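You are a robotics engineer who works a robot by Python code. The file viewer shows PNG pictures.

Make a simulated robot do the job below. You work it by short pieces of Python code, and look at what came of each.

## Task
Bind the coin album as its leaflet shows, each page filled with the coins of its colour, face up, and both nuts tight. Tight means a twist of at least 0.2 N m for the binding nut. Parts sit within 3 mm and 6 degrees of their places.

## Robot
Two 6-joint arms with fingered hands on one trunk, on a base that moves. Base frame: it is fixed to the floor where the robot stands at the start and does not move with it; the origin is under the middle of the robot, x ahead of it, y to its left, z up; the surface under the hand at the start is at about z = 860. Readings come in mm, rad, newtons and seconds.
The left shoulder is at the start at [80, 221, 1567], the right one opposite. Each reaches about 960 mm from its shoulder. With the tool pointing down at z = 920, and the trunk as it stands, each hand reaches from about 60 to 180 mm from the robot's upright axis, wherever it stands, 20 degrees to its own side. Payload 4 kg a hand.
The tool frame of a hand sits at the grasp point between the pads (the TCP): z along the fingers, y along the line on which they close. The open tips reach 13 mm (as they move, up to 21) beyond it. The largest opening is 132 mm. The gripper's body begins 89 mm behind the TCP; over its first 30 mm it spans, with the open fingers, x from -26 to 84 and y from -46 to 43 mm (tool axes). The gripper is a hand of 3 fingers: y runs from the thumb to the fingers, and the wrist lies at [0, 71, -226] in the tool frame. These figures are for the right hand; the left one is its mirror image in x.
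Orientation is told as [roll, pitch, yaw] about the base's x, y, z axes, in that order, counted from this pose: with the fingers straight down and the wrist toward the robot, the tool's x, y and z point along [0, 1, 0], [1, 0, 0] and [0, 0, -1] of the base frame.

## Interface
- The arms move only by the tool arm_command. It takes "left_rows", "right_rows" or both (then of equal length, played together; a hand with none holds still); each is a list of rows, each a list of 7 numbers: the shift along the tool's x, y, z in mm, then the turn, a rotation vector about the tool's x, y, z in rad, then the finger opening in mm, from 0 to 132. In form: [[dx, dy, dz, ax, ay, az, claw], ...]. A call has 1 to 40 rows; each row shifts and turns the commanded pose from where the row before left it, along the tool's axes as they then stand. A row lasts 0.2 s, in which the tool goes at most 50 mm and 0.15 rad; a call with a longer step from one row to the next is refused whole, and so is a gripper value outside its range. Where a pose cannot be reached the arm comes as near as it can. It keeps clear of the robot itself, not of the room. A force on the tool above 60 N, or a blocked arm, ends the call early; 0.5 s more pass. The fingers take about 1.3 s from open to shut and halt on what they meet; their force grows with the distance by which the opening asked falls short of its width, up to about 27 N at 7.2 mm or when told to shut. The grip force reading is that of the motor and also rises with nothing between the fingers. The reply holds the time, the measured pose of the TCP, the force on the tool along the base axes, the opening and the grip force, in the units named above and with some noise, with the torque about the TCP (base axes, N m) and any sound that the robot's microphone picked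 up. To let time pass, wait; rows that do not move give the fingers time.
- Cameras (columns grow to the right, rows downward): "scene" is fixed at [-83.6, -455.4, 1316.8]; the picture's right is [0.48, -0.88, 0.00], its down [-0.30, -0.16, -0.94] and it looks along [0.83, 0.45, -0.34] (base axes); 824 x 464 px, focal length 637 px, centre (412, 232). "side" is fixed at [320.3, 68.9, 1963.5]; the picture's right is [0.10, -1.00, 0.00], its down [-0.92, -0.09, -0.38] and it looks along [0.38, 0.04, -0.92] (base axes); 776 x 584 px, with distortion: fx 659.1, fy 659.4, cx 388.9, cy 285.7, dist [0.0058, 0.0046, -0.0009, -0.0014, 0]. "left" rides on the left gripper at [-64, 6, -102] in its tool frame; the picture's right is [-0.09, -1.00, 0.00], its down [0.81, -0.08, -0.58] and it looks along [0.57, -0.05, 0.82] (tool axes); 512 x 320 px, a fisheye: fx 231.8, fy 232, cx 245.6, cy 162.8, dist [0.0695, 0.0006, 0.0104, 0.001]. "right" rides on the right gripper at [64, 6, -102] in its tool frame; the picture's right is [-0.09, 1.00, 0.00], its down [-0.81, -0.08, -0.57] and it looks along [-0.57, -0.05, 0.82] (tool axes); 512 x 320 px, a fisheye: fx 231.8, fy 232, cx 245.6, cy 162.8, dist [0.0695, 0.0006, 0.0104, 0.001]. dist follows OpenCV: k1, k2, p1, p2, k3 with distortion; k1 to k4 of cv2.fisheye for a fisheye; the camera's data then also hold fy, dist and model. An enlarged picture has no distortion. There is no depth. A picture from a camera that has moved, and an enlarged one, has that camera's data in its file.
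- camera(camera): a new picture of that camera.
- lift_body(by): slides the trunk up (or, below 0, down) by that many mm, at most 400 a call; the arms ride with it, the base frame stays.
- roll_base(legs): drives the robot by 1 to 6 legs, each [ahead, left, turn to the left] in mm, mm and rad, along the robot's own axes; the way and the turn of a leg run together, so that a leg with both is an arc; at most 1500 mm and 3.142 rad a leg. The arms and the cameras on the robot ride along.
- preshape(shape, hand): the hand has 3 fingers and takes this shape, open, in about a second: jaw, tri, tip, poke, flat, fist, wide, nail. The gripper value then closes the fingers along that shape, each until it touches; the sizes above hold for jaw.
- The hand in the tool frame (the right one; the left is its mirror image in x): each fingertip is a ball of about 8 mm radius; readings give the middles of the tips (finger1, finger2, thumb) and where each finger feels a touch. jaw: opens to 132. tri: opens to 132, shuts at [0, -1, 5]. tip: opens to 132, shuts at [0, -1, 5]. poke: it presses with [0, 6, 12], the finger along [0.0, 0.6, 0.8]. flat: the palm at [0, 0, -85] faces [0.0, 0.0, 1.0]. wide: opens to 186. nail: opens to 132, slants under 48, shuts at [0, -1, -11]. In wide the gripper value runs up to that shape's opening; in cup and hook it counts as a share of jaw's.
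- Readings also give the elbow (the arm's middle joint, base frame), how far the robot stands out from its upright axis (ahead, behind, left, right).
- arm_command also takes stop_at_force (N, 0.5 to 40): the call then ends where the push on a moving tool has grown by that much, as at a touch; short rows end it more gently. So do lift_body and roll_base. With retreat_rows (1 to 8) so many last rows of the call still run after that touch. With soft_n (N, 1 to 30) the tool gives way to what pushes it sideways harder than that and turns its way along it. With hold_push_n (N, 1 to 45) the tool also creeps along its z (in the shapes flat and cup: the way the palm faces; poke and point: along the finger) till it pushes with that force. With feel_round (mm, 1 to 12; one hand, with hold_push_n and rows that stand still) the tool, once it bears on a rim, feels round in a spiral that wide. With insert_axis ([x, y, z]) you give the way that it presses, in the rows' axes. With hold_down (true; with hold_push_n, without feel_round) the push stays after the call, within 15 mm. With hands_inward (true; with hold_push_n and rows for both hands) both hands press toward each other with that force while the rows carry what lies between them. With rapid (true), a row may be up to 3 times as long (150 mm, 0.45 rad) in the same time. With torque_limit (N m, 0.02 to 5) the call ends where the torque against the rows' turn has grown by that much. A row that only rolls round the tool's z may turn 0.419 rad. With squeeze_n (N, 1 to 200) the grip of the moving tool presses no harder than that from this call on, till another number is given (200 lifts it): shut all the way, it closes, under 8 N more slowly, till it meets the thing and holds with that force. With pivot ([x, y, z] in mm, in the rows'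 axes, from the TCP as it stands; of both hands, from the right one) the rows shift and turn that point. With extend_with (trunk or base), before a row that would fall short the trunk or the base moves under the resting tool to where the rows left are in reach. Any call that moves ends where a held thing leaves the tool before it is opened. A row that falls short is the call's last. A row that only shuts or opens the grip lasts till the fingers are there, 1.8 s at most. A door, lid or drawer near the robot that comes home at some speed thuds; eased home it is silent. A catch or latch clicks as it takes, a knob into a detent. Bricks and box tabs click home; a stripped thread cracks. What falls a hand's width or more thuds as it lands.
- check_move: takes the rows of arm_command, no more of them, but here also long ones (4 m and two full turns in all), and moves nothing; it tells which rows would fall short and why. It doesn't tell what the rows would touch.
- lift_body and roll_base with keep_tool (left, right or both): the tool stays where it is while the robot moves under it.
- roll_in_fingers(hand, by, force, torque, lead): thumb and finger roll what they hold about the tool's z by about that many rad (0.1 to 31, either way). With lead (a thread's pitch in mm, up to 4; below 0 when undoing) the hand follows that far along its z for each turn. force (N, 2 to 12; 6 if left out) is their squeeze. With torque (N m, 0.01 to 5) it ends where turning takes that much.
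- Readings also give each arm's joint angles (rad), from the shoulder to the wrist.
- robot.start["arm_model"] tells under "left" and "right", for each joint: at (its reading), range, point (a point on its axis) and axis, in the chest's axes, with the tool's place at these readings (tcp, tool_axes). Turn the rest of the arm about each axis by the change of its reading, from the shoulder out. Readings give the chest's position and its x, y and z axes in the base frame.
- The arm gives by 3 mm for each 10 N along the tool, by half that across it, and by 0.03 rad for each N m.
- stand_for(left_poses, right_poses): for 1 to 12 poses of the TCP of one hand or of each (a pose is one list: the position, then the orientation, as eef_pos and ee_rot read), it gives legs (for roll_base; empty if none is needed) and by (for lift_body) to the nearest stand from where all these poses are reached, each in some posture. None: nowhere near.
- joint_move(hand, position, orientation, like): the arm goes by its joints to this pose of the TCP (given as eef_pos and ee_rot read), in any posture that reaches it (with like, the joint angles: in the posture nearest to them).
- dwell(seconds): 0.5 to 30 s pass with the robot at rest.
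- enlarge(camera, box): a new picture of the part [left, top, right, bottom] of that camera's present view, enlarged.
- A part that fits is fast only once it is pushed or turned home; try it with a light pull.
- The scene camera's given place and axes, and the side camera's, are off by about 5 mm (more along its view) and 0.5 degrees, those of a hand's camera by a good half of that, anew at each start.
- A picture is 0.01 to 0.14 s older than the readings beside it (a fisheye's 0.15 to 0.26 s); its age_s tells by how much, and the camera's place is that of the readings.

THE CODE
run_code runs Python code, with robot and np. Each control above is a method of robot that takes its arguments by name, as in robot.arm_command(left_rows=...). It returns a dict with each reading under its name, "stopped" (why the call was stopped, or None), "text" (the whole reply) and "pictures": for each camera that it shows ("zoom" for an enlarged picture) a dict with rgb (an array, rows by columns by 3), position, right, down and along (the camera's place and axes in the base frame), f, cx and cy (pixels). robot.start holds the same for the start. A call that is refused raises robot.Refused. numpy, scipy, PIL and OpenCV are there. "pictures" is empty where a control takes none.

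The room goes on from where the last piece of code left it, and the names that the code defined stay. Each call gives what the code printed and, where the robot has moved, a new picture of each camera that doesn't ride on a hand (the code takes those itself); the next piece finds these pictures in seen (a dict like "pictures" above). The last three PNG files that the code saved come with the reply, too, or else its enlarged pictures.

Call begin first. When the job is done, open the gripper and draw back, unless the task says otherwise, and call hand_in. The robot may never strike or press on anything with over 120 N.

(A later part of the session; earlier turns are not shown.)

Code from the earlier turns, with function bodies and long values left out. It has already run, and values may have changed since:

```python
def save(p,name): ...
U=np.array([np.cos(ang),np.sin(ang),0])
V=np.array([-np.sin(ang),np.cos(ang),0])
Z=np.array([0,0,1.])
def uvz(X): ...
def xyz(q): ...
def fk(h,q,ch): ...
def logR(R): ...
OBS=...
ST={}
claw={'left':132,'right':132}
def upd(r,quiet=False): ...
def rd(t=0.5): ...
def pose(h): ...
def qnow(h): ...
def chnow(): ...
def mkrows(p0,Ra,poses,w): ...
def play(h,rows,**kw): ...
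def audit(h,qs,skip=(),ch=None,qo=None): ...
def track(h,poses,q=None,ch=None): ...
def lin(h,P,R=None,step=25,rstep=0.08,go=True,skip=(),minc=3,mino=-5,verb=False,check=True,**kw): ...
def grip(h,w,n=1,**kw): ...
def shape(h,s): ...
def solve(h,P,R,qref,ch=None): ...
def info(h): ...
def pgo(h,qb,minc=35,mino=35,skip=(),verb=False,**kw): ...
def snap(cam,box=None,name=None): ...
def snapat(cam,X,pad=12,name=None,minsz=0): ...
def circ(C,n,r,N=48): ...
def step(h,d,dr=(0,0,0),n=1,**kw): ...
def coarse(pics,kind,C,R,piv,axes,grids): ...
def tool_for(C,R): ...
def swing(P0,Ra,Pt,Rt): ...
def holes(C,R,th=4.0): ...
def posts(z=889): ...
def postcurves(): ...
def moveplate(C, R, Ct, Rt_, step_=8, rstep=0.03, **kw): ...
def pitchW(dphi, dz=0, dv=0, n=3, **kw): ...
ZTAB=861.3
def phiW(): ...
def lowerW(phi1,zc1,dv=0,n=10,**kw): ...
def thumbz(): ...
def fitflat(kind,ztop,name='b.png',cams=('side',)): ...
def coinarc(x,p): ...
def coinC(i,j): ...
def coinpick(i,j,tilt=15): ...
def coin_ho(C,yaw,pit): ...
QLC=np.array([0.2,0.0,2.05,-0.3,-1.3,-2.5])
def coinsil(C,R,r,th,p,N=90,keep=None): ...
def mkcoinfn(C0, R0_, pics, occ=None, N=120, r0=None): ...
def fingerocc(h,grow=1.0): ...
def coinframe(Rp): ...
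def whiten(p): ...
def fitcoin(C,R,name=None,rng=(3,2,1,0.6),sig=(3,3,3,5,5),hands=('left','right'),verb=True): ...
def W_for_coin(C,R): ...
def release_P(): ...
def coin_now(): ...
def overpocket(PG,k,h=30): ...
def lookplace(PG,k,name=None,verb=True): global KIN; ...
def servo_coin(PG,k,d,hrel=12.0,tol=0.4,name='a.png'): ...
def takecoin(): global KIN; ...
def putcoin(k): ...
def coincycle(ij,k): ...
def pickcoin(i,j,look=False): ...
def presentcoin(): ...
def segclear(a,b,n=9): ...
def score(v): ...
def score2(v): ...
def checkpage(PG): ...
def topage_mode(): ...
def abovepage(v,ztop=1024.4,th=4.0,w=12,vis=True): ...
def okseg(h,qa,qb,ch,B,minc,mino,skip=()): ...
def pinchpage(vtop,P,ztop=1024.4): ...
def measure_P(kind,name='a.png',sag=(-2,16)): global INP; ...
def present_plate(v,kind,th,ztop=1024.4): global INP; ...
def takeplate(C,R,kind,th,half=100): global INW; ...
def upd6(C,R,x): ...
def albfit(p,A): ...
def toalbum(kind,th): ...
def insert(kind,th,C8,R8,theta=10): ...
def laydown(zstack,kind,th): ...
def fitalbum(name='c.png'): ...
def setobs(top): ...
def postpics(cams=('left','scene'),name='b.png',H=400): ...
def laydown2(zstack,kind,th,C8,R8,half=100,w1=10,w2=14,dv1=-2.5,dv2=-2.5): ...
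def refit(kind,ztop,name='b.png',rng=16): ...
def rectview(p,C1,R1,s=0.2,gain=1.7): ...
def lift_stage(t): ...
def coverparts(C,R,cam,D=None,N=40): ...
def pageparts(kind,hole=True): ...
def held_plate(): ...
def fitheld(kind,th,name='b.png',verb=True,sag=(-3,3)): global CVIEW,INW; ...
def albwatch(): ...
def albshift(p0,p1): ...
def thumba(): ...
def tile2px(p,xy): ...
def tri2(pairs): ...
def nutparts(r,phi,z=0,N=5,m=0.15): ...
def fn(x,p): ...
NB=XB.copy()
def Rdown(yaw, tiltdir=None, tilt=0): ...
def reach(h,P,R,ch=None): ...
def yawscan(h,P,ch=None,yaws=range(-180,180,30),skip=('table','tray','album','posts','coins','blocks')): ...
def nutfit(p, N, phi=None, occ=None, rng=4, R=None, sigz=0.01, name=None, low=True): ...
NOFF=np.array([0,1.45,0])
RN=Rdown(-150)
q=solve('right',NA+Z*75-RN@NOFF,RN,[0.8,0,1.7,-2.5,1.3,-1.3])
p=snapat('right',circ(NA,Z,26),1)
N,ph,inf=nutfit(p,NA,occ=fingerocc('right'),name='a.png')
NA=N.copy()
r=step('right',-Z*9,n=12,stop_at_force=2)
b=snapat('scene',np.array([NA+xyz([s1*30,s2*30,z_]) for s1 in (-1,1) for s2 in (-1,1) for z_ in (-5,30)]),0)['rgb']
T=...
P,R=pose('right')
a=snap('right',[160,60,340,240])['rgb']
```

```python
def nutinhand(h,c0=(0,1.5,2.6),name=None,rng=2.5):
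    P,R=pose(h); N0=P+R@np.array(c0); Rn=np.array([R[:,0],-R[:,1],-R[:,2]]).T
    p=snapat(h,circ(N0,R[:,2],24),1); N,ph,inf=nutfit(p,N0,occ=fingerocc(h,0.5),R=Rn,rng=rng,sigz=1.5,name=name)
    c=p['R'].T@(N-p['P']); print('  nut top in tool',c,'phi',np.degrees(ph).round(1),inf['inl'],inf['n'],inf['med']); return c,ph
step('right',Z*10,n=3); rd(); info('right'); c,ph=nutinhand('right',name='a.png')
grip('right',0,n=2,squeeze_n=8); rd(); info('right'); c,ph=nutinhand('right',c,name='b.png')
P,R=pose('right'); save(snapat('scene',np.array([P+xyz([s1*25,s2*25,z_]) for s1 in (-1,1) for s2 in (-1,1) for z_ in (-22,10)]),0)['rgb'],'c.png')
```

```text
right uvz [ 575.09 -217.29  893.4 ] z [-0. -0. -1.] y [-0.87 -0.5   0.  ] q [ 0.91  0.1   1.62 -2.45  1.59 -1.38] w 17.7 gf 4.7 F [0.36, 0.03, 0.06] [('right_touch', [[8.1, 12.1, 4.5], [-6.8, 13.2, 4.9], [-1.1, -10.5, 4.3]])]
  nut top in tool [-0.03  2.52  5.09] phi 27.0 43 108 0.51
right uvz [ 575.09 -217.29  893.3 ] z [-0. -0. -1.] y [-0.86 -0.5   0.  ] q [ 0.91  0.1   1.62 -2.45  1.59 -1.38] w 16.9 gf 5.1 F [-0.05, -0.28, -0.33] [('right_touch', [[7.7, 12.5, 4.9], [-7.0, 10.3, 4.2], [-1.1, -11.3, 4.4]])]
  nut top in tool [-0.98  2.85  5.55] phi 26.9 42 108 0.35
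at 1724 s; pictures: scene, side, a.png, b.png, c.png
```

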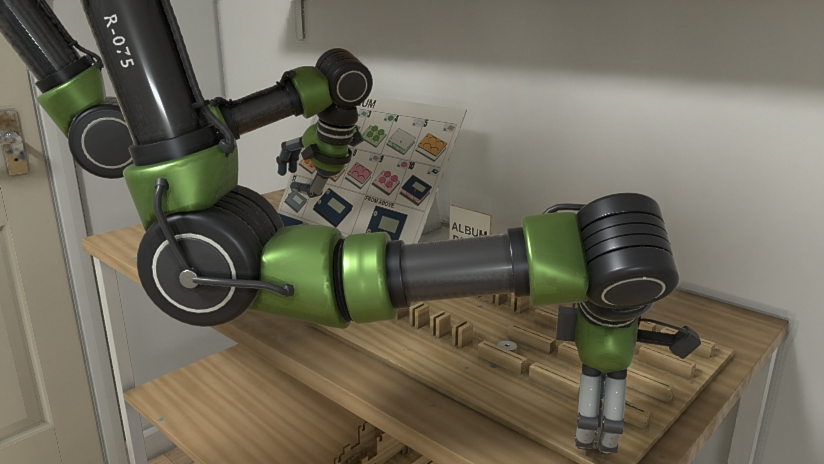

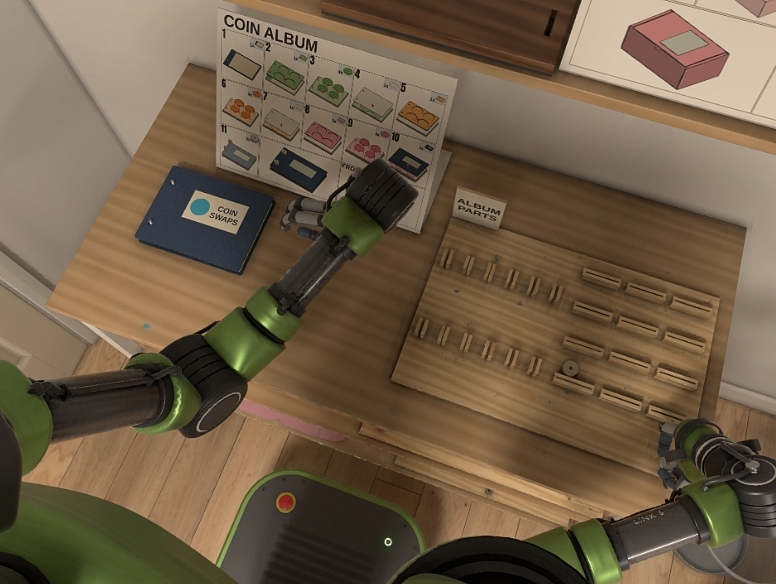

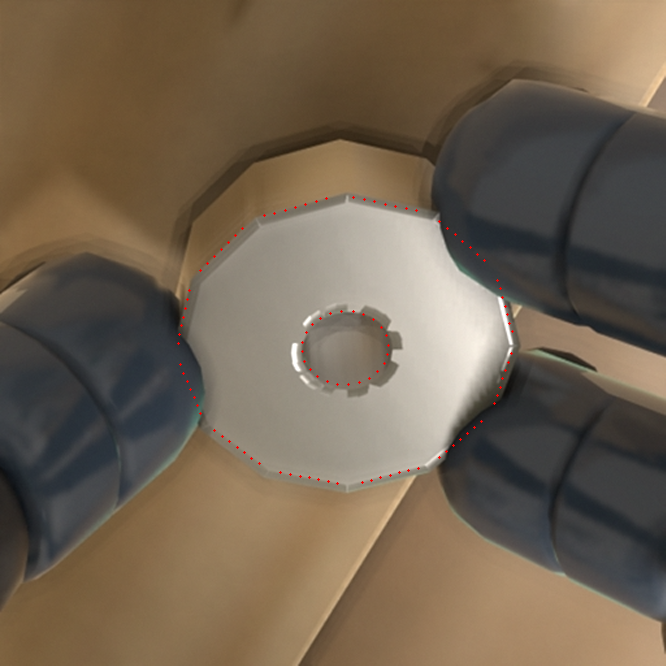

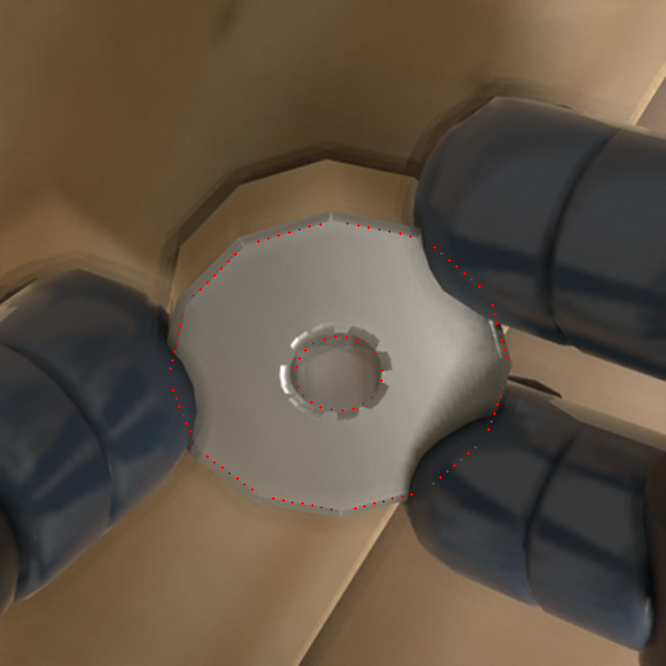

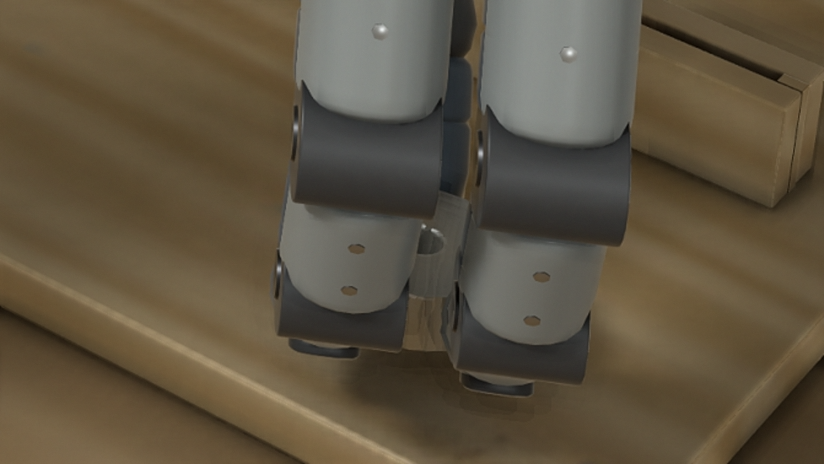

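```python
r=step('right',-Z*8.5,n=8,stop_at_force=1.5); rd(); info('right')
grip('right',34,n=2); rd(); step('right',Z*35,n=4); rd()
p=snapat('right',circ(NA,Z,26),1); N,ph,inf=nutfit(p,NA,occ=fingerocc('right'),name='b.png'); print(uvz(N),np.degrees(ph),inf['inl'],inf['n'],inf['med']); NA=N.copy()
shape('right','nail'); grip('right',36,squeeze_n=200); rd(); info('right'); print(ST['right_fingertips'])
P,R=pose('right'); lin('right',P,Rdown(-105),skip=('coins',)); rd(); P,R=pose('right'); info('right')
save(snapat('scene',np.array([P+xyz([s1*45,s2*45,z_]) for s1 in (-1,1) for s2 in (-1,1) for z_ in (-22,40)]),0)['rgb'],'c.png')
```

```text
right uvz [ 573.12 -216.86  885.1 ] z [-0. -0. -1.] y [-0.86 -0.5   0.  ] q [ 0.91  0.1   1.6  -2.45  1.57 -1.39] w 16.3 gf 6.1 F [-0.05, -0.09, -0.13] [('right_touch', [[7.8, 12.7, 5.0], [-6.9, 11.3, 5.5], [-1.2, -9.6, 4.2]])]
[ 573.01 -219.31  881.06] 29.77075922699611 71 108 0.39
right uvz [ 574.41 -217.05  919.1 ] z [-0. -0. -1.] y [-0.86 -0.5   0.  ] q [ 0.91  0.1   1.69 -2.45  1.65 -1.33] w 36.9 gf 0.0 F [-0.13, -0.05, -0.14] []
[[12.6, 26.8, -11.5], [-11.9, 26.1, -11.0], [0.1, -27.6, -11.7]]
Traceback (most recent call last):
  File "code157", line 5, in <module>
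    P,R=pose('right'); lin('right',P,Rdown(-105),skip=('coins',)); rd(); P,R=pose('right'); info('right')
                       ~~~^^^^^^^^^^^^^^^^^^^^^^^^^^^^^^^^^^^^^^^
AssertionError: {'room': (32.0, 'tray', 14), 'other': (305.6, (18, 19)), 'body': 140.1, 'margin': -0.08, 'minJ6': 1.67}
at 1734 s; pictures: scene, side, b.png
```

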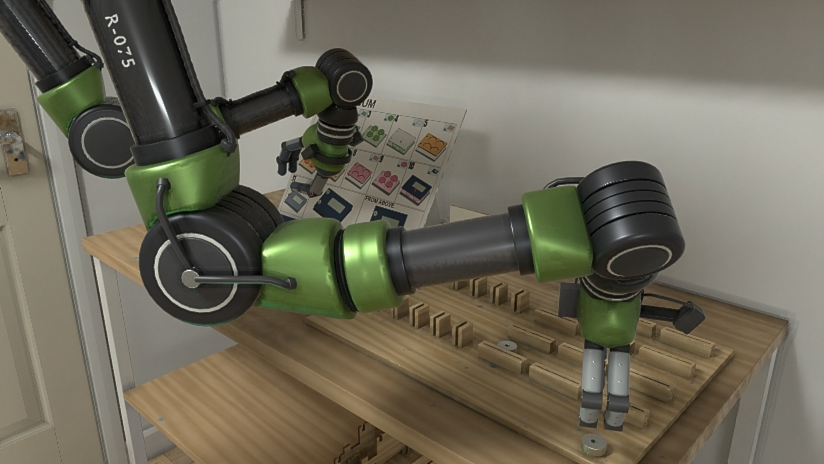

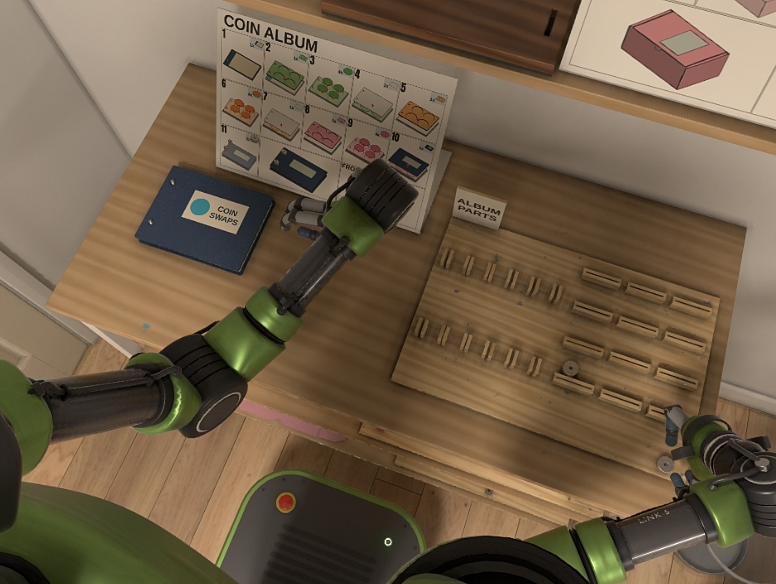

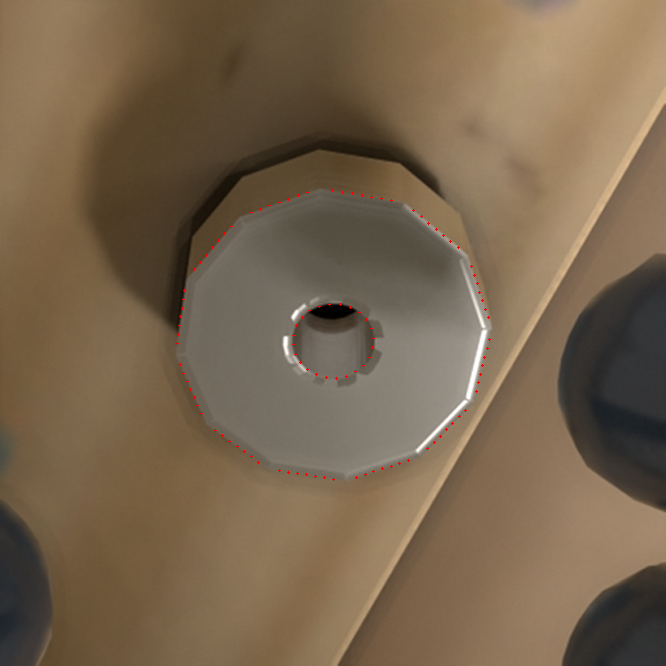

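```python
P,R=pose('right'); G=NA-R@np.array([0,1.5,0]); G[2]=873.5
r=step('right',G-P,n=6,stop_at_force=2); print(r['stopped']); rd(); info('right')
if not r['stopped']: r=step('right',-Z*10,n=14,stop_at_force=2.5); print(r['stopped']); rd(); info('right'); print(ST['right_mean force'],ST['right_fingertips'])
P,R=pose('right'); print('tcp over tray',P[2]-869, 'nut top in tool',R.T@(NA-P))
a=snap('right',[150,80,350,280])['rgb']; b=snapat('scene',np.array([NA+xyz([s1*30,s2*30,z_]) for s1 in (-1,1) for s2 in (-1,1) for z_ in (-5,30)]),0)['rgb']
save(np.hstack([a[:464],b]),'a.png')
```

```text
None
right uvz [ 574.56 -218.45  875.1 ] z [-0. -0. -1.] y [-0.86 -0.5   0.  ] q [ 0.91  0.1   1.56 -2.45  1.55 -1.41] w 36.9 gf 0.0 F [-0.26, 0.08, 0.23] []
STOPPED: stopped in row 13 (right hand): the force on the tool changed by as much as was asked; the commanded pose now lies on the row's line, as far along as the tool got
stopped in row 13 (right hand): the force on the tool changed by as much as was asked; the commanded pose now lies on the row's line, as far along as the tool got
right uvz [ 573.68 -216.61  868.3 ] z [ 0. -0. -1.] y [-0.86 -0.5   0.  ] q [ 0.91  0.1   1.54 -2.45  1.54 -1.43] w 35.8 gf 0.0 F [-0.22, 0.52, 1.89] [('right_touch', [None, None, [-1.4, -25.8, -0.9]])]
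[-0.22, 0.52, 1.89] [[12.6, 26.8, -11.5], [-11.9, 26.1, -11.0], [0.1, -27.6, -11.7]]
tcp over tray -0.7000000000000455 nut top in tool [  2.02   1.94 -12.76]
at 1740 s; pictures: scene, side, a.png
```

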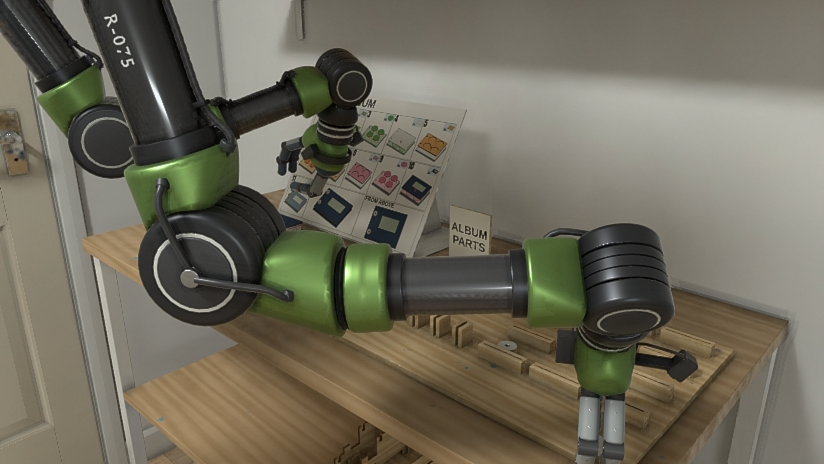

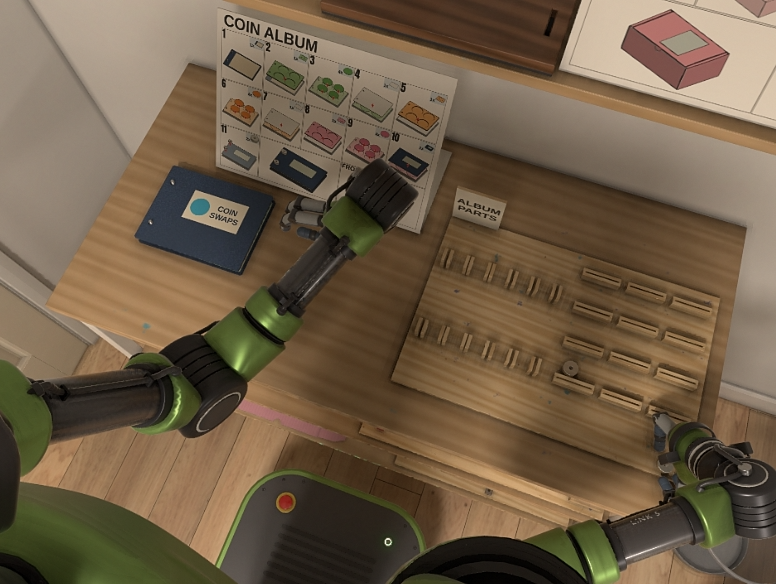

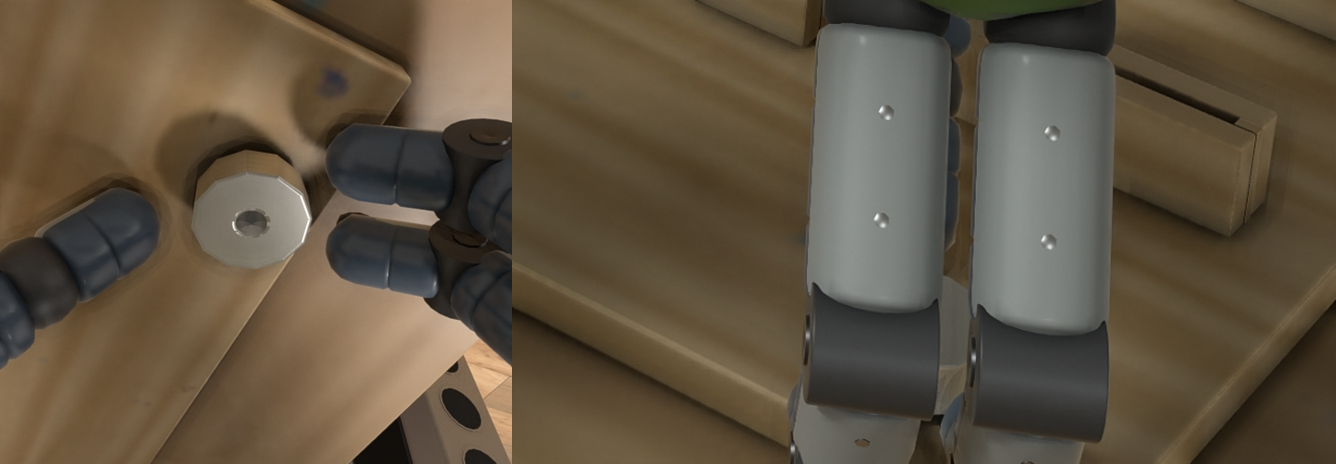

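```python
BOXN=[200,120,300,220]
a0=snap('right',BOXN)['rgb']
r=upd(robot.arm_command(right_rows=[[0,0,0,0,0,0,0]]*3,squeeze_n=5,hold_push_n=3)); claw['right']=0; rd(); info('right'); print(ST['right_fingertips'],ST['right_mean force'])
a1=snap('right',BOXN)['rgb']
step('right',Z*9,n=3); rd(); info('right'); print(ST['right_fingertips'],ST['right_mean force']); a2=snap('right',BOXN)['rgb']
rd(3); info('right'); a3=snap('right',BOXN)['rgb']
im=np.hstack([a0,a1,a2,a3]); im[::32,:,0]=255; save(im,'a.png')
```

```text
right uvz [ 573.73 -216.81  867.8 ] z [-0. -0. -1.] y [-0.87 -0.5   0.  ] q [ 0.91  0.1   1.54 -2.45  1.54 -1.42] w 16.9 gf 4.9 F [0.19, 0.25, 0.56] [('right_touch', [[7.8, 10.9, -10.9], [-7.3, 12.0, -11.4], [-1.2, -11.0, -11.8]])]
[[12.0, 16.2, -10.6], [-11.8, 16.7, -10.8], [-0.4, -18.5, -12.0]] [0.19, 0.25, 0.56]
right uvz [ 574.   -217.05  875.8 ] z [-0. -0. -1.] y [-0.87 -0.5   0.  ] q [ 0.91  0.1   1.57 -2.45  1.56 -1.41] w 16.8 gf 5.1 F [0.13, 0.22, -0.31] [('right_touch', [[8.7, 10.7, -11.8], [-6.7, 12.1, -11.7], [-2.0, -10.8, -11.6]])]
[[12.0, 16.2, -10.6], [-11.8, 16.7, -10.8], [-0.4, -18.5, -12.0]] [0.13, 0.22, -0.31]
right uvz [ 574.   -217.05  875.7 ] z [-0. -0. -1.] y [-0.87 -0.5   0.  ] q [ 0.91  0.1   1.57 -2.45  1.56 -1.41] w 15.7 gf 5.1 F [-0.02, -0.04, -0.13] [('right_touch', [[8.3, 10.8, -11.5], [-6.4, 12.2, -11.4], [-1.6, -11.3, -11.5]])]
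at 1747 s; pictures: scene, side
```

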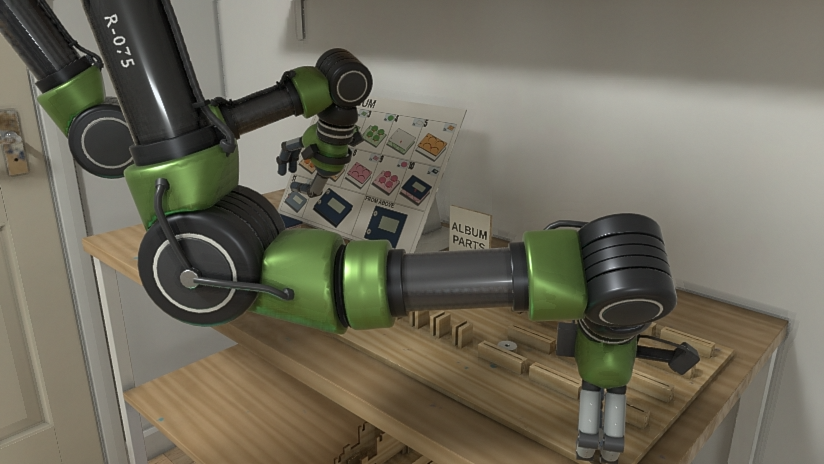

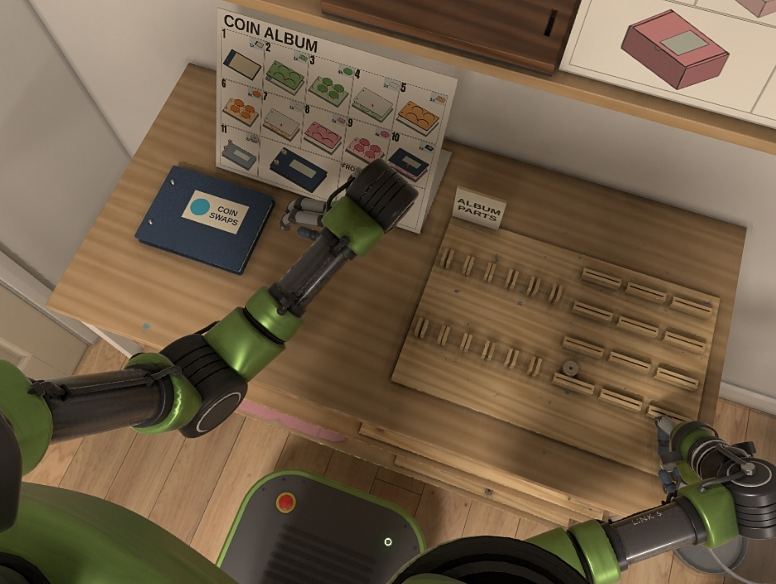

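```python
def tile(ims,name,n=2,lines=32):
    ims=[i.copy() for i in ims]
    while len(ims)%n: ims.append(ims[0]*0)
    if lines:
        for i in ims: i[::lines,::4]=(255,0,0); i[::4,::lines]=(255,0,0)
    save(np.vstack([np.hstack(ims[k:k+n]) for k in range(0,len(ims),n)]),name)
tile([a0,a1,a2,a3],'a.png')
```

```text
at 1747 s; pictures: a.png
```

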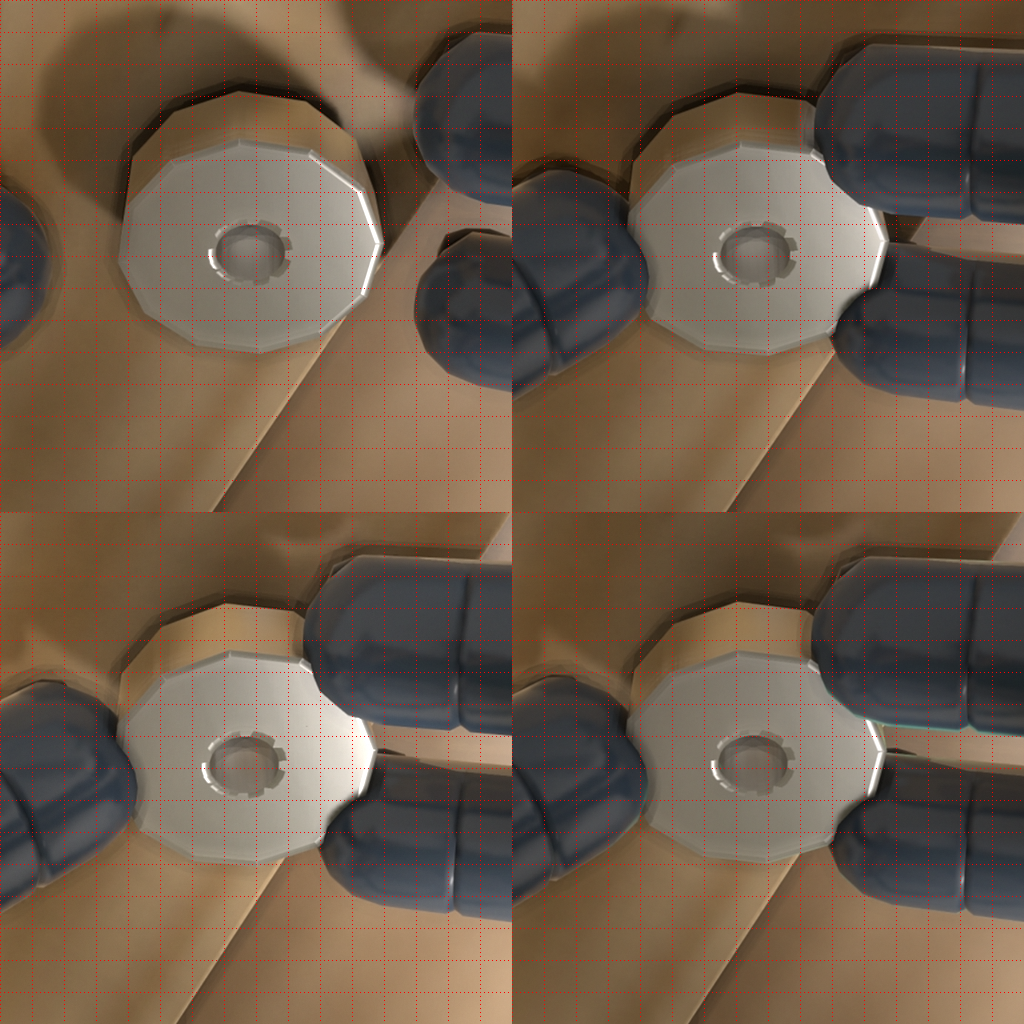

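```python
def yawpath(h,keys,step=14,astep=3.0):
    P0,R0=pose(h); y0=np.degrees(np.arctan2(*uvz(R0[:,1])[[1,0]])); y0=keys[0][3]+((y0-keys[0][3]+180)%360-180)
    ks=[np.r_[uvz(P0),y0]]+[np.array(k,float) for k in keys]; ps=[]
    for a,b in zip(ks[:-1],ks[1:]):
        n=int(max(np.linalg.norm(b[:3]-a[:3])/step,abs(b[3]-a[3])/astep))+1
        for t in np.arange(1,n+1)/n:
            k=a+(b-a)*t; ps.append((xyz(k[:3]),Rdown(k[3])))
    return P0,R0,ps
OBS['coins']=([640,-245,860],[862,-15,889]); OBS['pages']=([650,55,860],[815,235,908])
P0,R0,ps=yawpath('right',[(577,-215,895,-150),(585,-100,898,-140),(585,100,900,-115),(590,260,900,-92),(610,330,890,-85),(640,370,878,-80)])
qs=track('right',ps); print(len(ps),audit('right',qs,skip=('tray','table')),np.round(qs[-1],2))
```

```text
48 {'room': (30.2, 'coins', 15), 'other': (-38.1, (3, 1)), 'body': 50.4, 'margin': 0.37, 'minJ6': 1.42} [-0.51  0.21  1.43 -2.48  1.42 -1.27]
at 1747 s; pictures: none, as the robot has not moved
```

```python
grip('left',40,squeeze_n=200); pgo('left',QLC,verb=True); rd()
a=audit('right',qs,skip=('tray','table')); print(a); assert a['other'][0]>40
b0=snap('right',BOXN)['rgb']; rows=mkrows(P0,R0,ps,0)
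r=play('right',rows[:14]); rd(); info('right'); b1=snap('right',BOXN)['rgb']; assert not r['stopped']
r=play('right',rows[14:]); rd(); info('right'); b2=snap('right',BOXN)['rgb']
tile([b0,b1,b2],'a.png',n=3,lines=64)
```

```text
jgo left 46 {'room': (48.5, 'leaf4', 10), 'other': (305.0, (19, 18)), 'body': 82.8, 'margin': 0.04, 'minJ6': 1.3}
{'room': (29.9, 'coins', 15), 'other': (165.8, (0, 8)), 'body': 50.4, 'margin': 0.37, 'minJ6': 1.42}
right uvz [585.5  -61.38 898.9 ] z [ 0.    0.01 -1.  ] y [0.5  0.87 0.01] q [ 0.6  -0.12  1.87 -2.45  1.59 -1.31] w 17.6 gf 4.4 F [0.09, -0.17, -0.04] [('right_touch', [[8.0, 10.9, -11.6], [-7.0, 12.4, -10.9], [-0.7, -10.4, -12.2]])]
right uvz [640.11 368.94 879.  ] z [-0.  0. -1.] y [-0.43  0.9   0.  ] q [-0.51  0.19  1.46 -2.48  1.42 -1.27] w 17.6 gf 4.7 F [0.07, 0.03, -0.29] [('right_touch', [[8.1, 11.1, -10.8], [-7.1, 11.7, -11.5], [-1.0, -11.2, -12.3]])]
at 1771 s; pictures: scene, side, a.png
```

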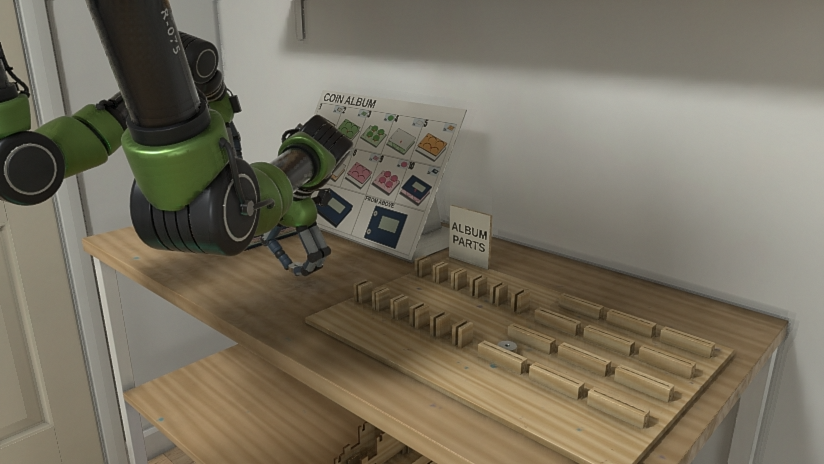

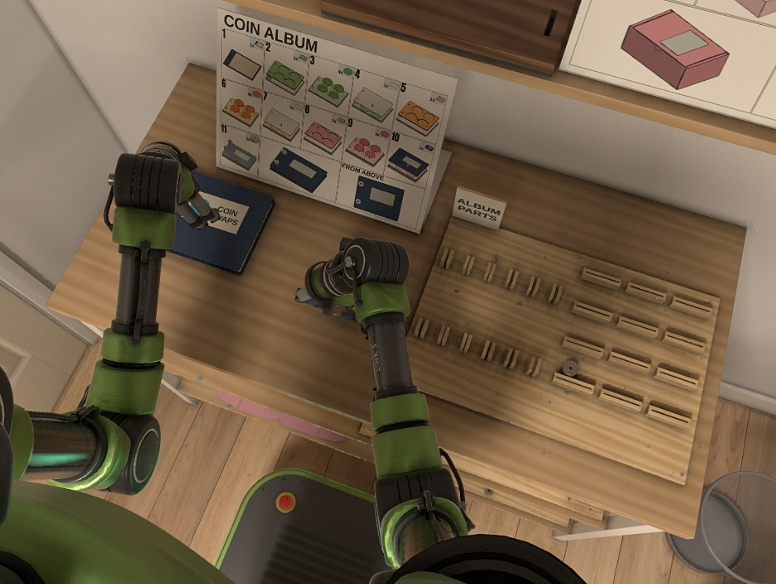

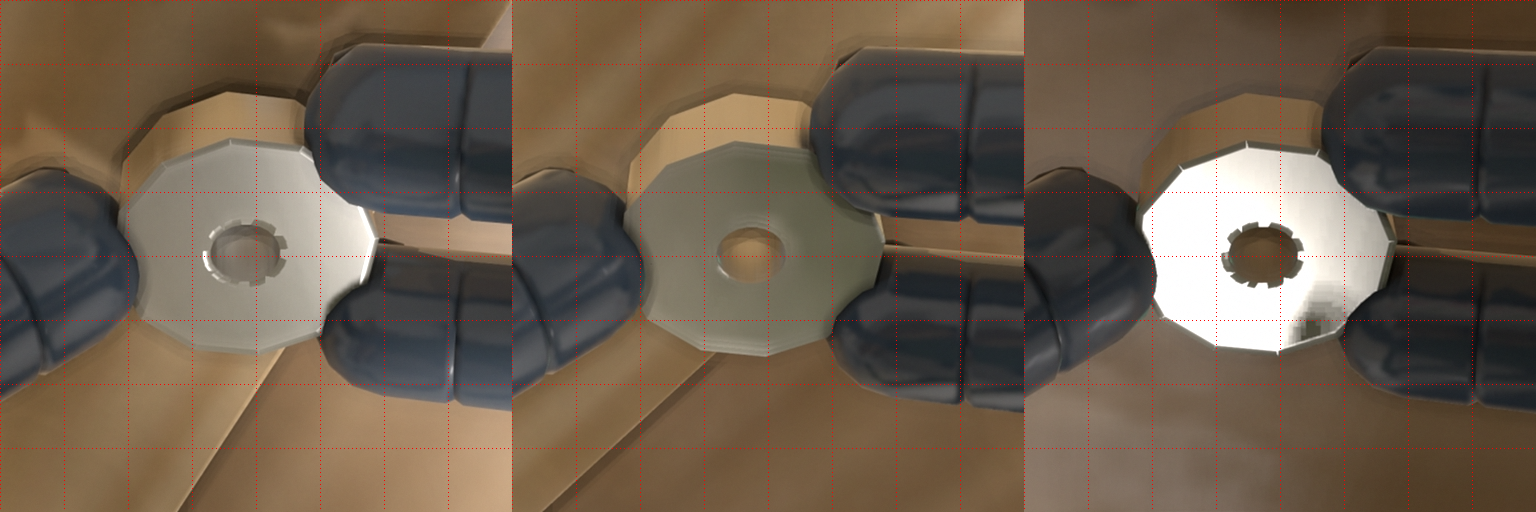

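```python
def gl(f):
    s=set(f.__code__.co_names)
    for c in f.__code__.co_consts:
        if hasattr(c,'co_names'): s|=set(c.co_names)
    return s
import types
fns={k:v for k,v in globals().items() if isinstance(v,types.FunctionType)}
used={}
for k,f in fns.items():
    for n in gl(f):
        if n in globals() and not isinstance(globals()[n],(types.FunctionType,types.ModuleType)): used.setdefault(n,[]).append(k)
print({n:v[:4] for n,v in used.items()})
R0=np.array([[0,1,0],[1,0,0],[0,0,-1.]])
for h in ('left','right'):
    info(h); P,R=pose(h); F=fk(h,qnow(h),chnow()); print(np.round(P-F[0],1),np.round(logR(R@F[1].T),3))
```

```text
{'Rot': ['rpy2R', 'R2rpy', 'logR', 'chest_at'], 'R0': ['rpy2R', 'R2rpy'], 'T': ['R2rpy', 'ray', 'proj', 'uvz'], 'robot': ['zoom', 'shot', 'rd', 'play'], 'ims': ['look'], 'ims2': ['look'], 'ARM': ['fk', 'margin'], 'ang': ['chest_at', 'base_to', 'f'], 'OBS': ['clear', 'okseg', 'setobs'], 'ST': ['upd', 'pose', 'avgpose', 'qnow'], 'JI': ['qnow'], 'HELD': ['audit', 'okseg', 'plan', 'carry'], 'claw': ['jgo', 'lin', 'grip', 'shape'], 'rng': ['viewposes'], 'CAM0': ['viewposes'], 'gx': ['rect'], 'G': ['rect'], 'O': ['match'], 'EY': ['match', 'model'], 'EX': ['match', 'model'], 'ref': ['match'], 'F': ['match', 'model'], 'K': ['match'], 'fs': ['model'], 'fc': ['model'], 'Fuv': ['model'], 'Lc': ['model'], 'CN': ['model', 'mixpose'], 'VIEWS': ['model'], 'OB': ['resid', 'resid2'], 'FIX': ['snap', 'fullcam', 'pageparts', 'takeplate'], 'MOUNT': ['snap', 'fullcam', 'campose'], 'SZ': ['snapat'], 'x': ['efit'], 'RRACK': ['pagefn_full'], 'RALB': ['albfn'], 'TP_': ['ho_poses', 'plate_inP', 'present_plate'], 'AP_': ['ho_poses', 'plate_inP'], 'AW_': ['ho_poses'], 'PPho': ['carry_keys'], 'HO': ['carry_keys'], 'Z': ['topfn', 'plate_target', 'swing', 'postcurves'],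 'V': ['topfn', 'plate_target', 'pitchW', 'lowerW'], 'U': ['topfn', 'plate_target', 'pitchW', 'lowerW'], 'CVIEW': ['pageparts', 'fitheld'], 'PAGE_P': ['carry'], 'INP': ['plate_from_P', 'measure_P', 'present_plate'], 'INW': ['measure_W', 'held_plate', 'tool_for', 'fitheld'], 'ALB': ['plate_target', 'posts', 'fitflat', 'setobs'], 'best': ['fn'], 'RT': ['fn', 'nutfit'], 'XA': ['fn'], 'ZT': ['postcurves', 'fitheld', 'toalbum', 'insert'], 'COIN_P': ['pickcoin', 'segclear', 'score'], 'VIA': ['pickcoin', 'presentcoin'], 'PPc': ['presentcoin'], 'RPc': ['presentcoin'], 'qho': ['presentcoin', 'score', 'score2'], 'THC': ['fitcoin', 'lookplace'], 'RC': ['fitcoin', 'lookplace'], 'CINW': ['W_for_coin', 'takecoin'], 'KIN': ['coin_now', 'lookplace', 'overpocket', 'takecoin'], 'POCK': ['lookplace', 'overpocket', '_pp2'], 'RDOWN': ['overpocket'], 'PWc': ['takecoin'], 'RWc': ['takecoin'], 'PG': ['putcoin'], 'FILLED': ['putcoin', '_pp2'], 'ch': ['segclear', 'score'], 'qst': ['score', 'score2'], 'QLP': ['topage_mode'], 'qpickf': ['abovepage'], 'RPICK': ['abovepage'], 'PPh': ['present_plate', 'lift_stage'], 'RPh': ['present_plate', 'lift_stage'], 'LABEL': ['_pp2'], 'outl': ['albfit'], 'QRP': ['toalbum'], 'ZTAB': ['insert', 'laydown', 'laydown2'], 'CD': ['coverparts'], 'THV': ['coverparts'], 'zs': ['thumba']}
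left uvz [ 703.44  626.56 1010.  ] z [ 0.19 -0.07 -0.98] y [-0.69 -0.72 -0.08] q [ 0.2   0.    2.05 -0.3  -1.3  -2.5 ] w 39.2 gf 0.0 F [-0.11, -0.07, 0.14] []
[ 3.5 -0.7 -2.1] [0.   0.01 0.  ]
right uvz [640.11 368.94 879.  ] z [ 0.  0. -1.] y [ 0.17 -0.99  0.  ] q [-0.51  0.19  1.46 -2.48  1.42 -1.27] w 17.6 gf 4.7 F [0.07, 0.03, -0.29] [('right_touch', [[8.1, 11.1, -10.8], [-7.1, 11.7, -11.5], [-1.0, -11.2, -12.3]])]
[ 1.9 -1.  -2.2] [ 0.  0. -0.]
at 1771 s; pictures: none, as the robot has not moved
```

```python
def sideview(h,cam='scene',dz=(-15,35),w=32):
    P,R=pose(h); return snapat(cam,np.array([P+xyz([s1*w,s2*w,z_]) for s1 in (-1,1) for s2 in (-1,1) for z_ in dz]),0)['rgb']
a=sideview('right')
r=step('right',-Z*14,n=3,stop_at_force=2); r=step('right',-Z*7,n=10,stop_at_force=2); print(r['stopped']); rd(); info('right'); print(pose('right')[0][2]-ZTAB)
b=sideview('right'); save(np.clip(np.vstack([a,b])*1.5,0,255).astype(np.uint8),'a.png')
```

```text
None
right uvz [641.32 368.63 858.9 ] z [ 0.  0. -1.] y [ 0.17 -0.99  0.  ] q [-0.51  0.19  1.4  -2.47  1.37 -1.31] w 17.8 gf 4.7 F [0.73, 0.28, 1.44] [('right_touch', [[8.2, 11.3, -10.9], [-7.0, 11.0, -11.7], [-0.9, -13.2, -9.0]])]
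-2.3999999999999773
at 1776 s; pictures: scene, side, a.png
```

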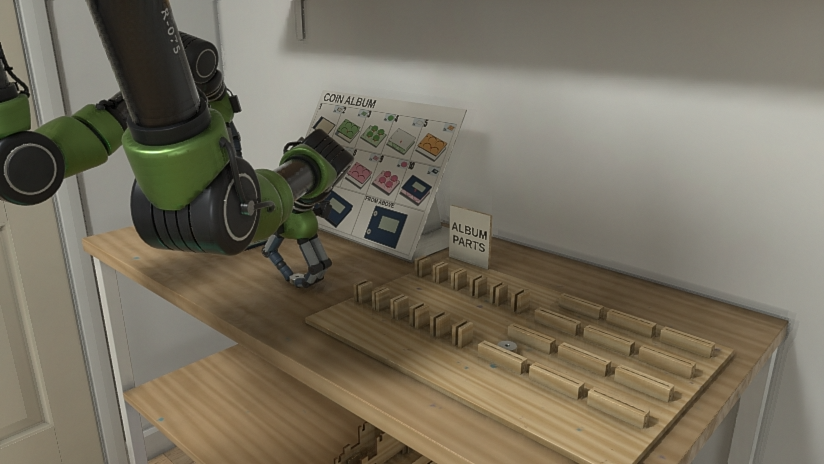

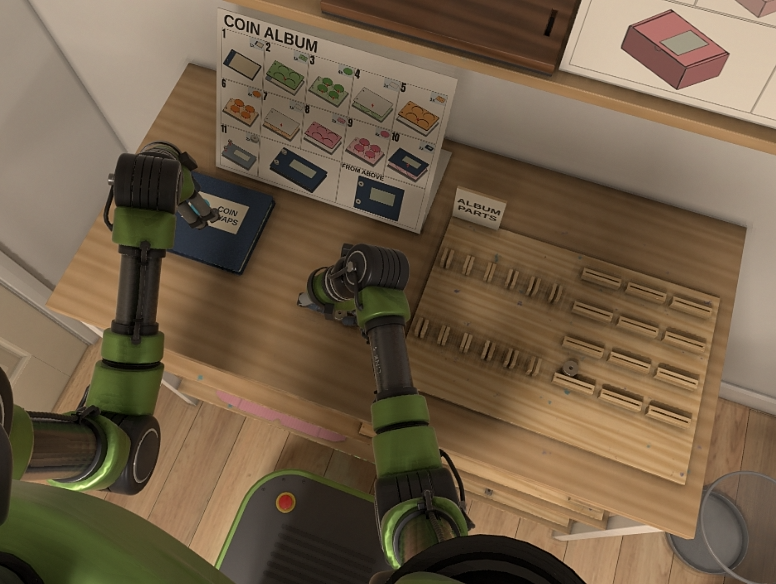

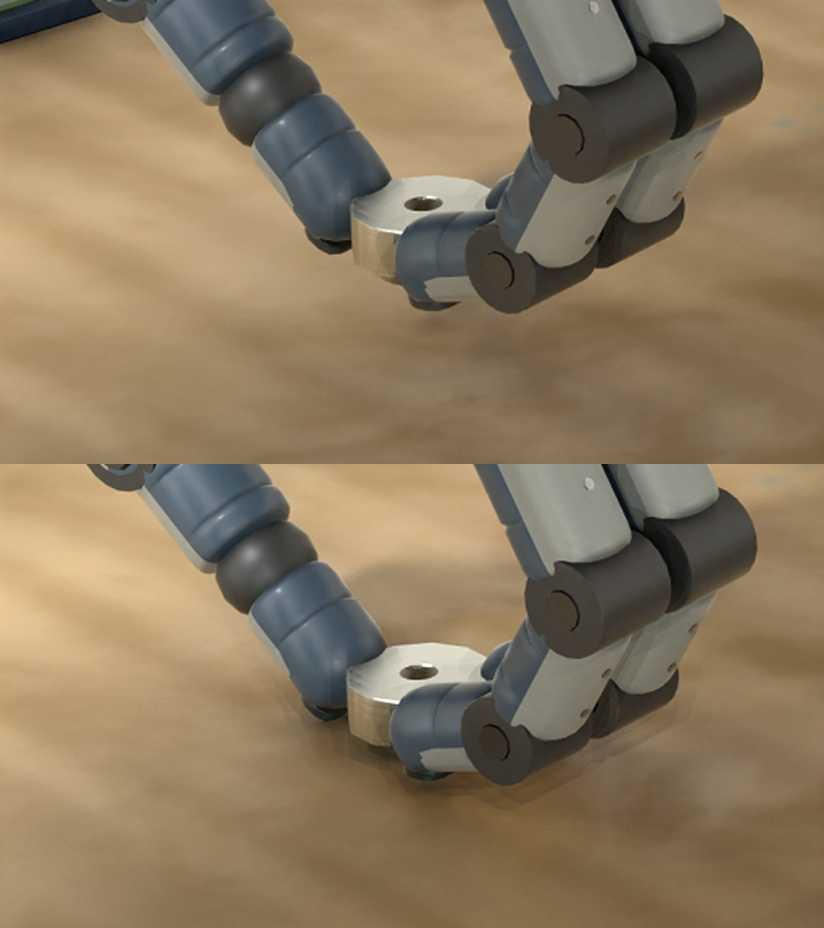

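```python
step('right',Z*0.9); rd(); info('right'); b0=snap('right',BOXN)['rgb']; t0=ST['time'] if 'time' in ST else None
r=upd(robot.roll_in_fingers(hand='right',by=1.0,force=4)); print(r['text'][:900]); rd(); info('right'); print(ST['right_fingertips']); b1=snap('right',BOXN)['rgb']
tile([b0,b1],'a.png',lines=64)
```

```text
right uvz [641.47 368.46 859.1 ] z [ 0.  0. -1.] y [ 0.17 -0.99  0.  ] q [-0.51  0.19  1.4  -2.47  1.37 -1.31] w 17.8 gf 5.0 F [0.13, -0.35, -0.08] [('right_touch', [[7.9, 10.7, -11.0], [-7.2, 10.9, -11.2], [-0.9, -11.2, -12.5]])]
t: 1788.9
left_eef_pos: [836.5, 433.3, 1010.3]
left_ee_rot: [0.193, 0.081, -2.584]
left_contact_force: [0.7, 0.2, -0.3]
left_mean force: [0.02, -0.11, -0.16]
left_wrist_torque: [0.01, -0.01, 0.02]
left_width: 39.2
left_gripper_force: 0.0
left_shape: jaw
left_fingertips: [[-12.3, 28.6, 5.0], [12.1, 27.2, 5.9], [0.4, -29.1, 4.1]]
left_joint angles: [0.199, 0.002, 0.0, 2.049, -0.298, -1.302, -2.499]
left_elbow: [415.9, 439.7, 1100.8]
right_eef_pos: [712.6, 198.6, 859.5]
right_ee_rot: [0.001, 0.005, -1.858]
right_contact_force: [-0.4, -0.2, -0.1]
right_mean force: [-0.16, -0.13, 0.44]
right_wrist_torque: [-0.05, -0.01, 0.0]
right_width: 26.2
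right_gripper_force: 0.1
right_shape: nail
right_fingertips: [[11.8, 21.0, -10.3], [-12.1, 21.0, -10.3], [0.3, -22.7, -11.3]]
right_touch: [-, -, [0.3, -22.2, -0.3]]
right_joint angles: [-0.518, 0.157, 0.0, 1.443, -2.524, 1.248, -1.114]
right_elbow: [356
right uvz [641.42 368.65 859.4 ] z [ 0.  0. -1.] y [-0.04 -1.   -0.  ] q [-0.52  0.16  1.44 -2.52  1.25 -1.11] w 25.3 gf 0.0 F [0.18, -0.14, 0.64] [('right_touch', [None, None, [-0.1, -21.4, -1.4]])]
[[11.8, 21.0, -10.3], [-12.1, 21.0, -10.3], [0.0, -23.1, -12.1]]
at 1789 s; pictures: scene, side, a.png
```

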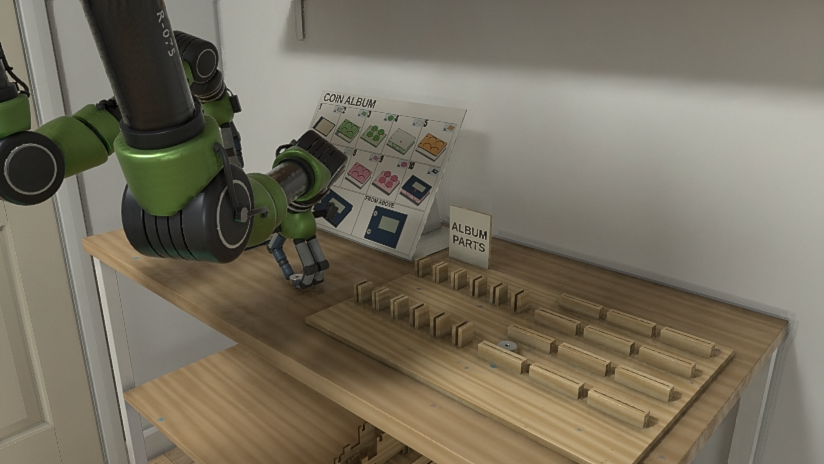

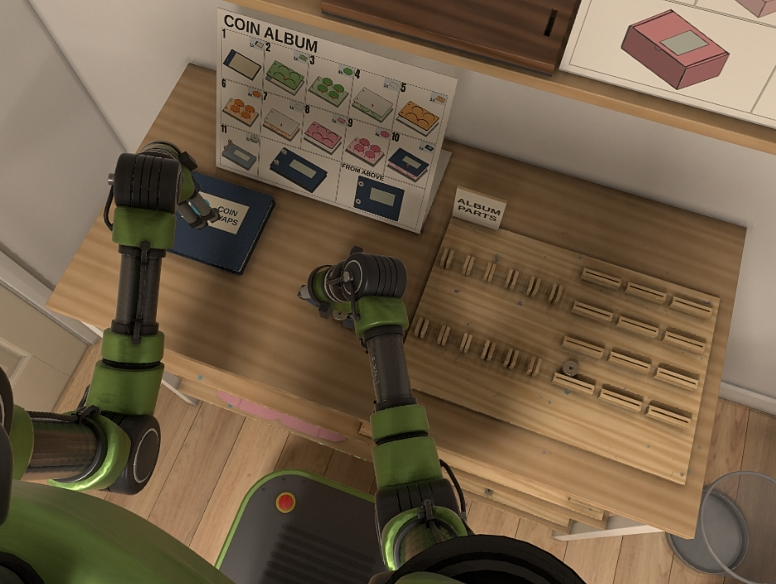

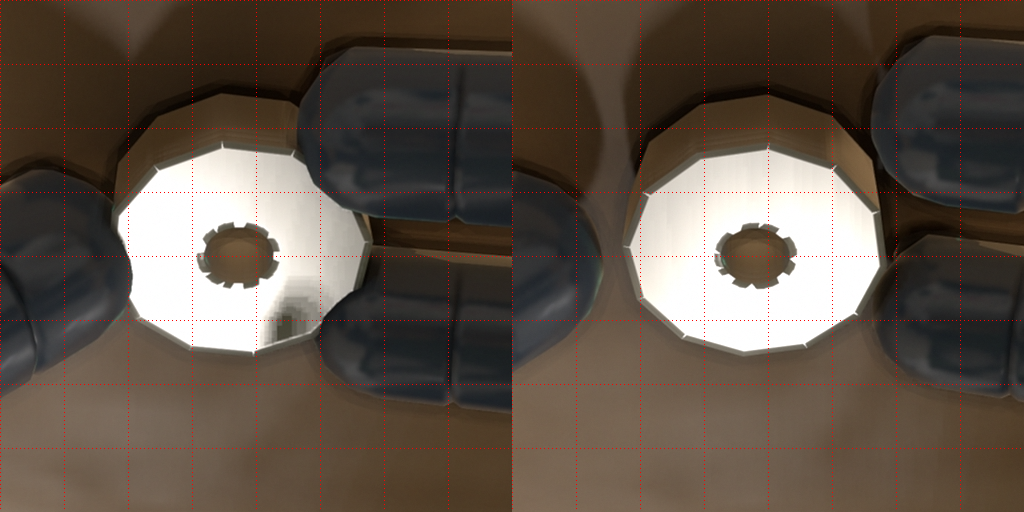

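```python
print(r['text'][880:]); print([k for k in r.keys()])
```

```text
4]
right_elbow: [356.7, 39.0, 1114.2]
trunk travel left (down, up): [-730.0, 110.0]
robot x, y, heading: [241.4, 247.7, -0.253]
stands out: [574.0, 290.0, 400.0, 318.0]
chest position: [247.7, 248.9, 1477.4]
chest axes: [[0.9679, -0.2514, -0.0019], [0.2514, 0.9679, -0.0006], [0.002, 0.0001, 1.0]]
fingers rolled: 0.995
strokes: 1
['stopped', 'text', 't', 'left_eef_pos', 'left_ee_rot', 'left_contact_force', 'left_mean force', 'left_wrist_torque', 'left_width', 'left_gripper_force', 'left_shape', 'left_fingertips', 'left_joint angles', 'left_elbow', 'right_eef_pos', 'right_ee_rot', 'right_contact_force', 'right_mean force', 'right_wrist_torque', 'right_width', 'right_gripper_force', 'right_shape', 'right_fingertips', 'right_touch', 'right_joint angles', 'right_elbow', 'trunk travel left (down, up)', 'robot x, y, heading', 'stands out', 'chest position', 'chest axes', 'fingers rolled', 'strokes', 'pictures']
at 1789 s; pictures: none, as the robot has not moved
```

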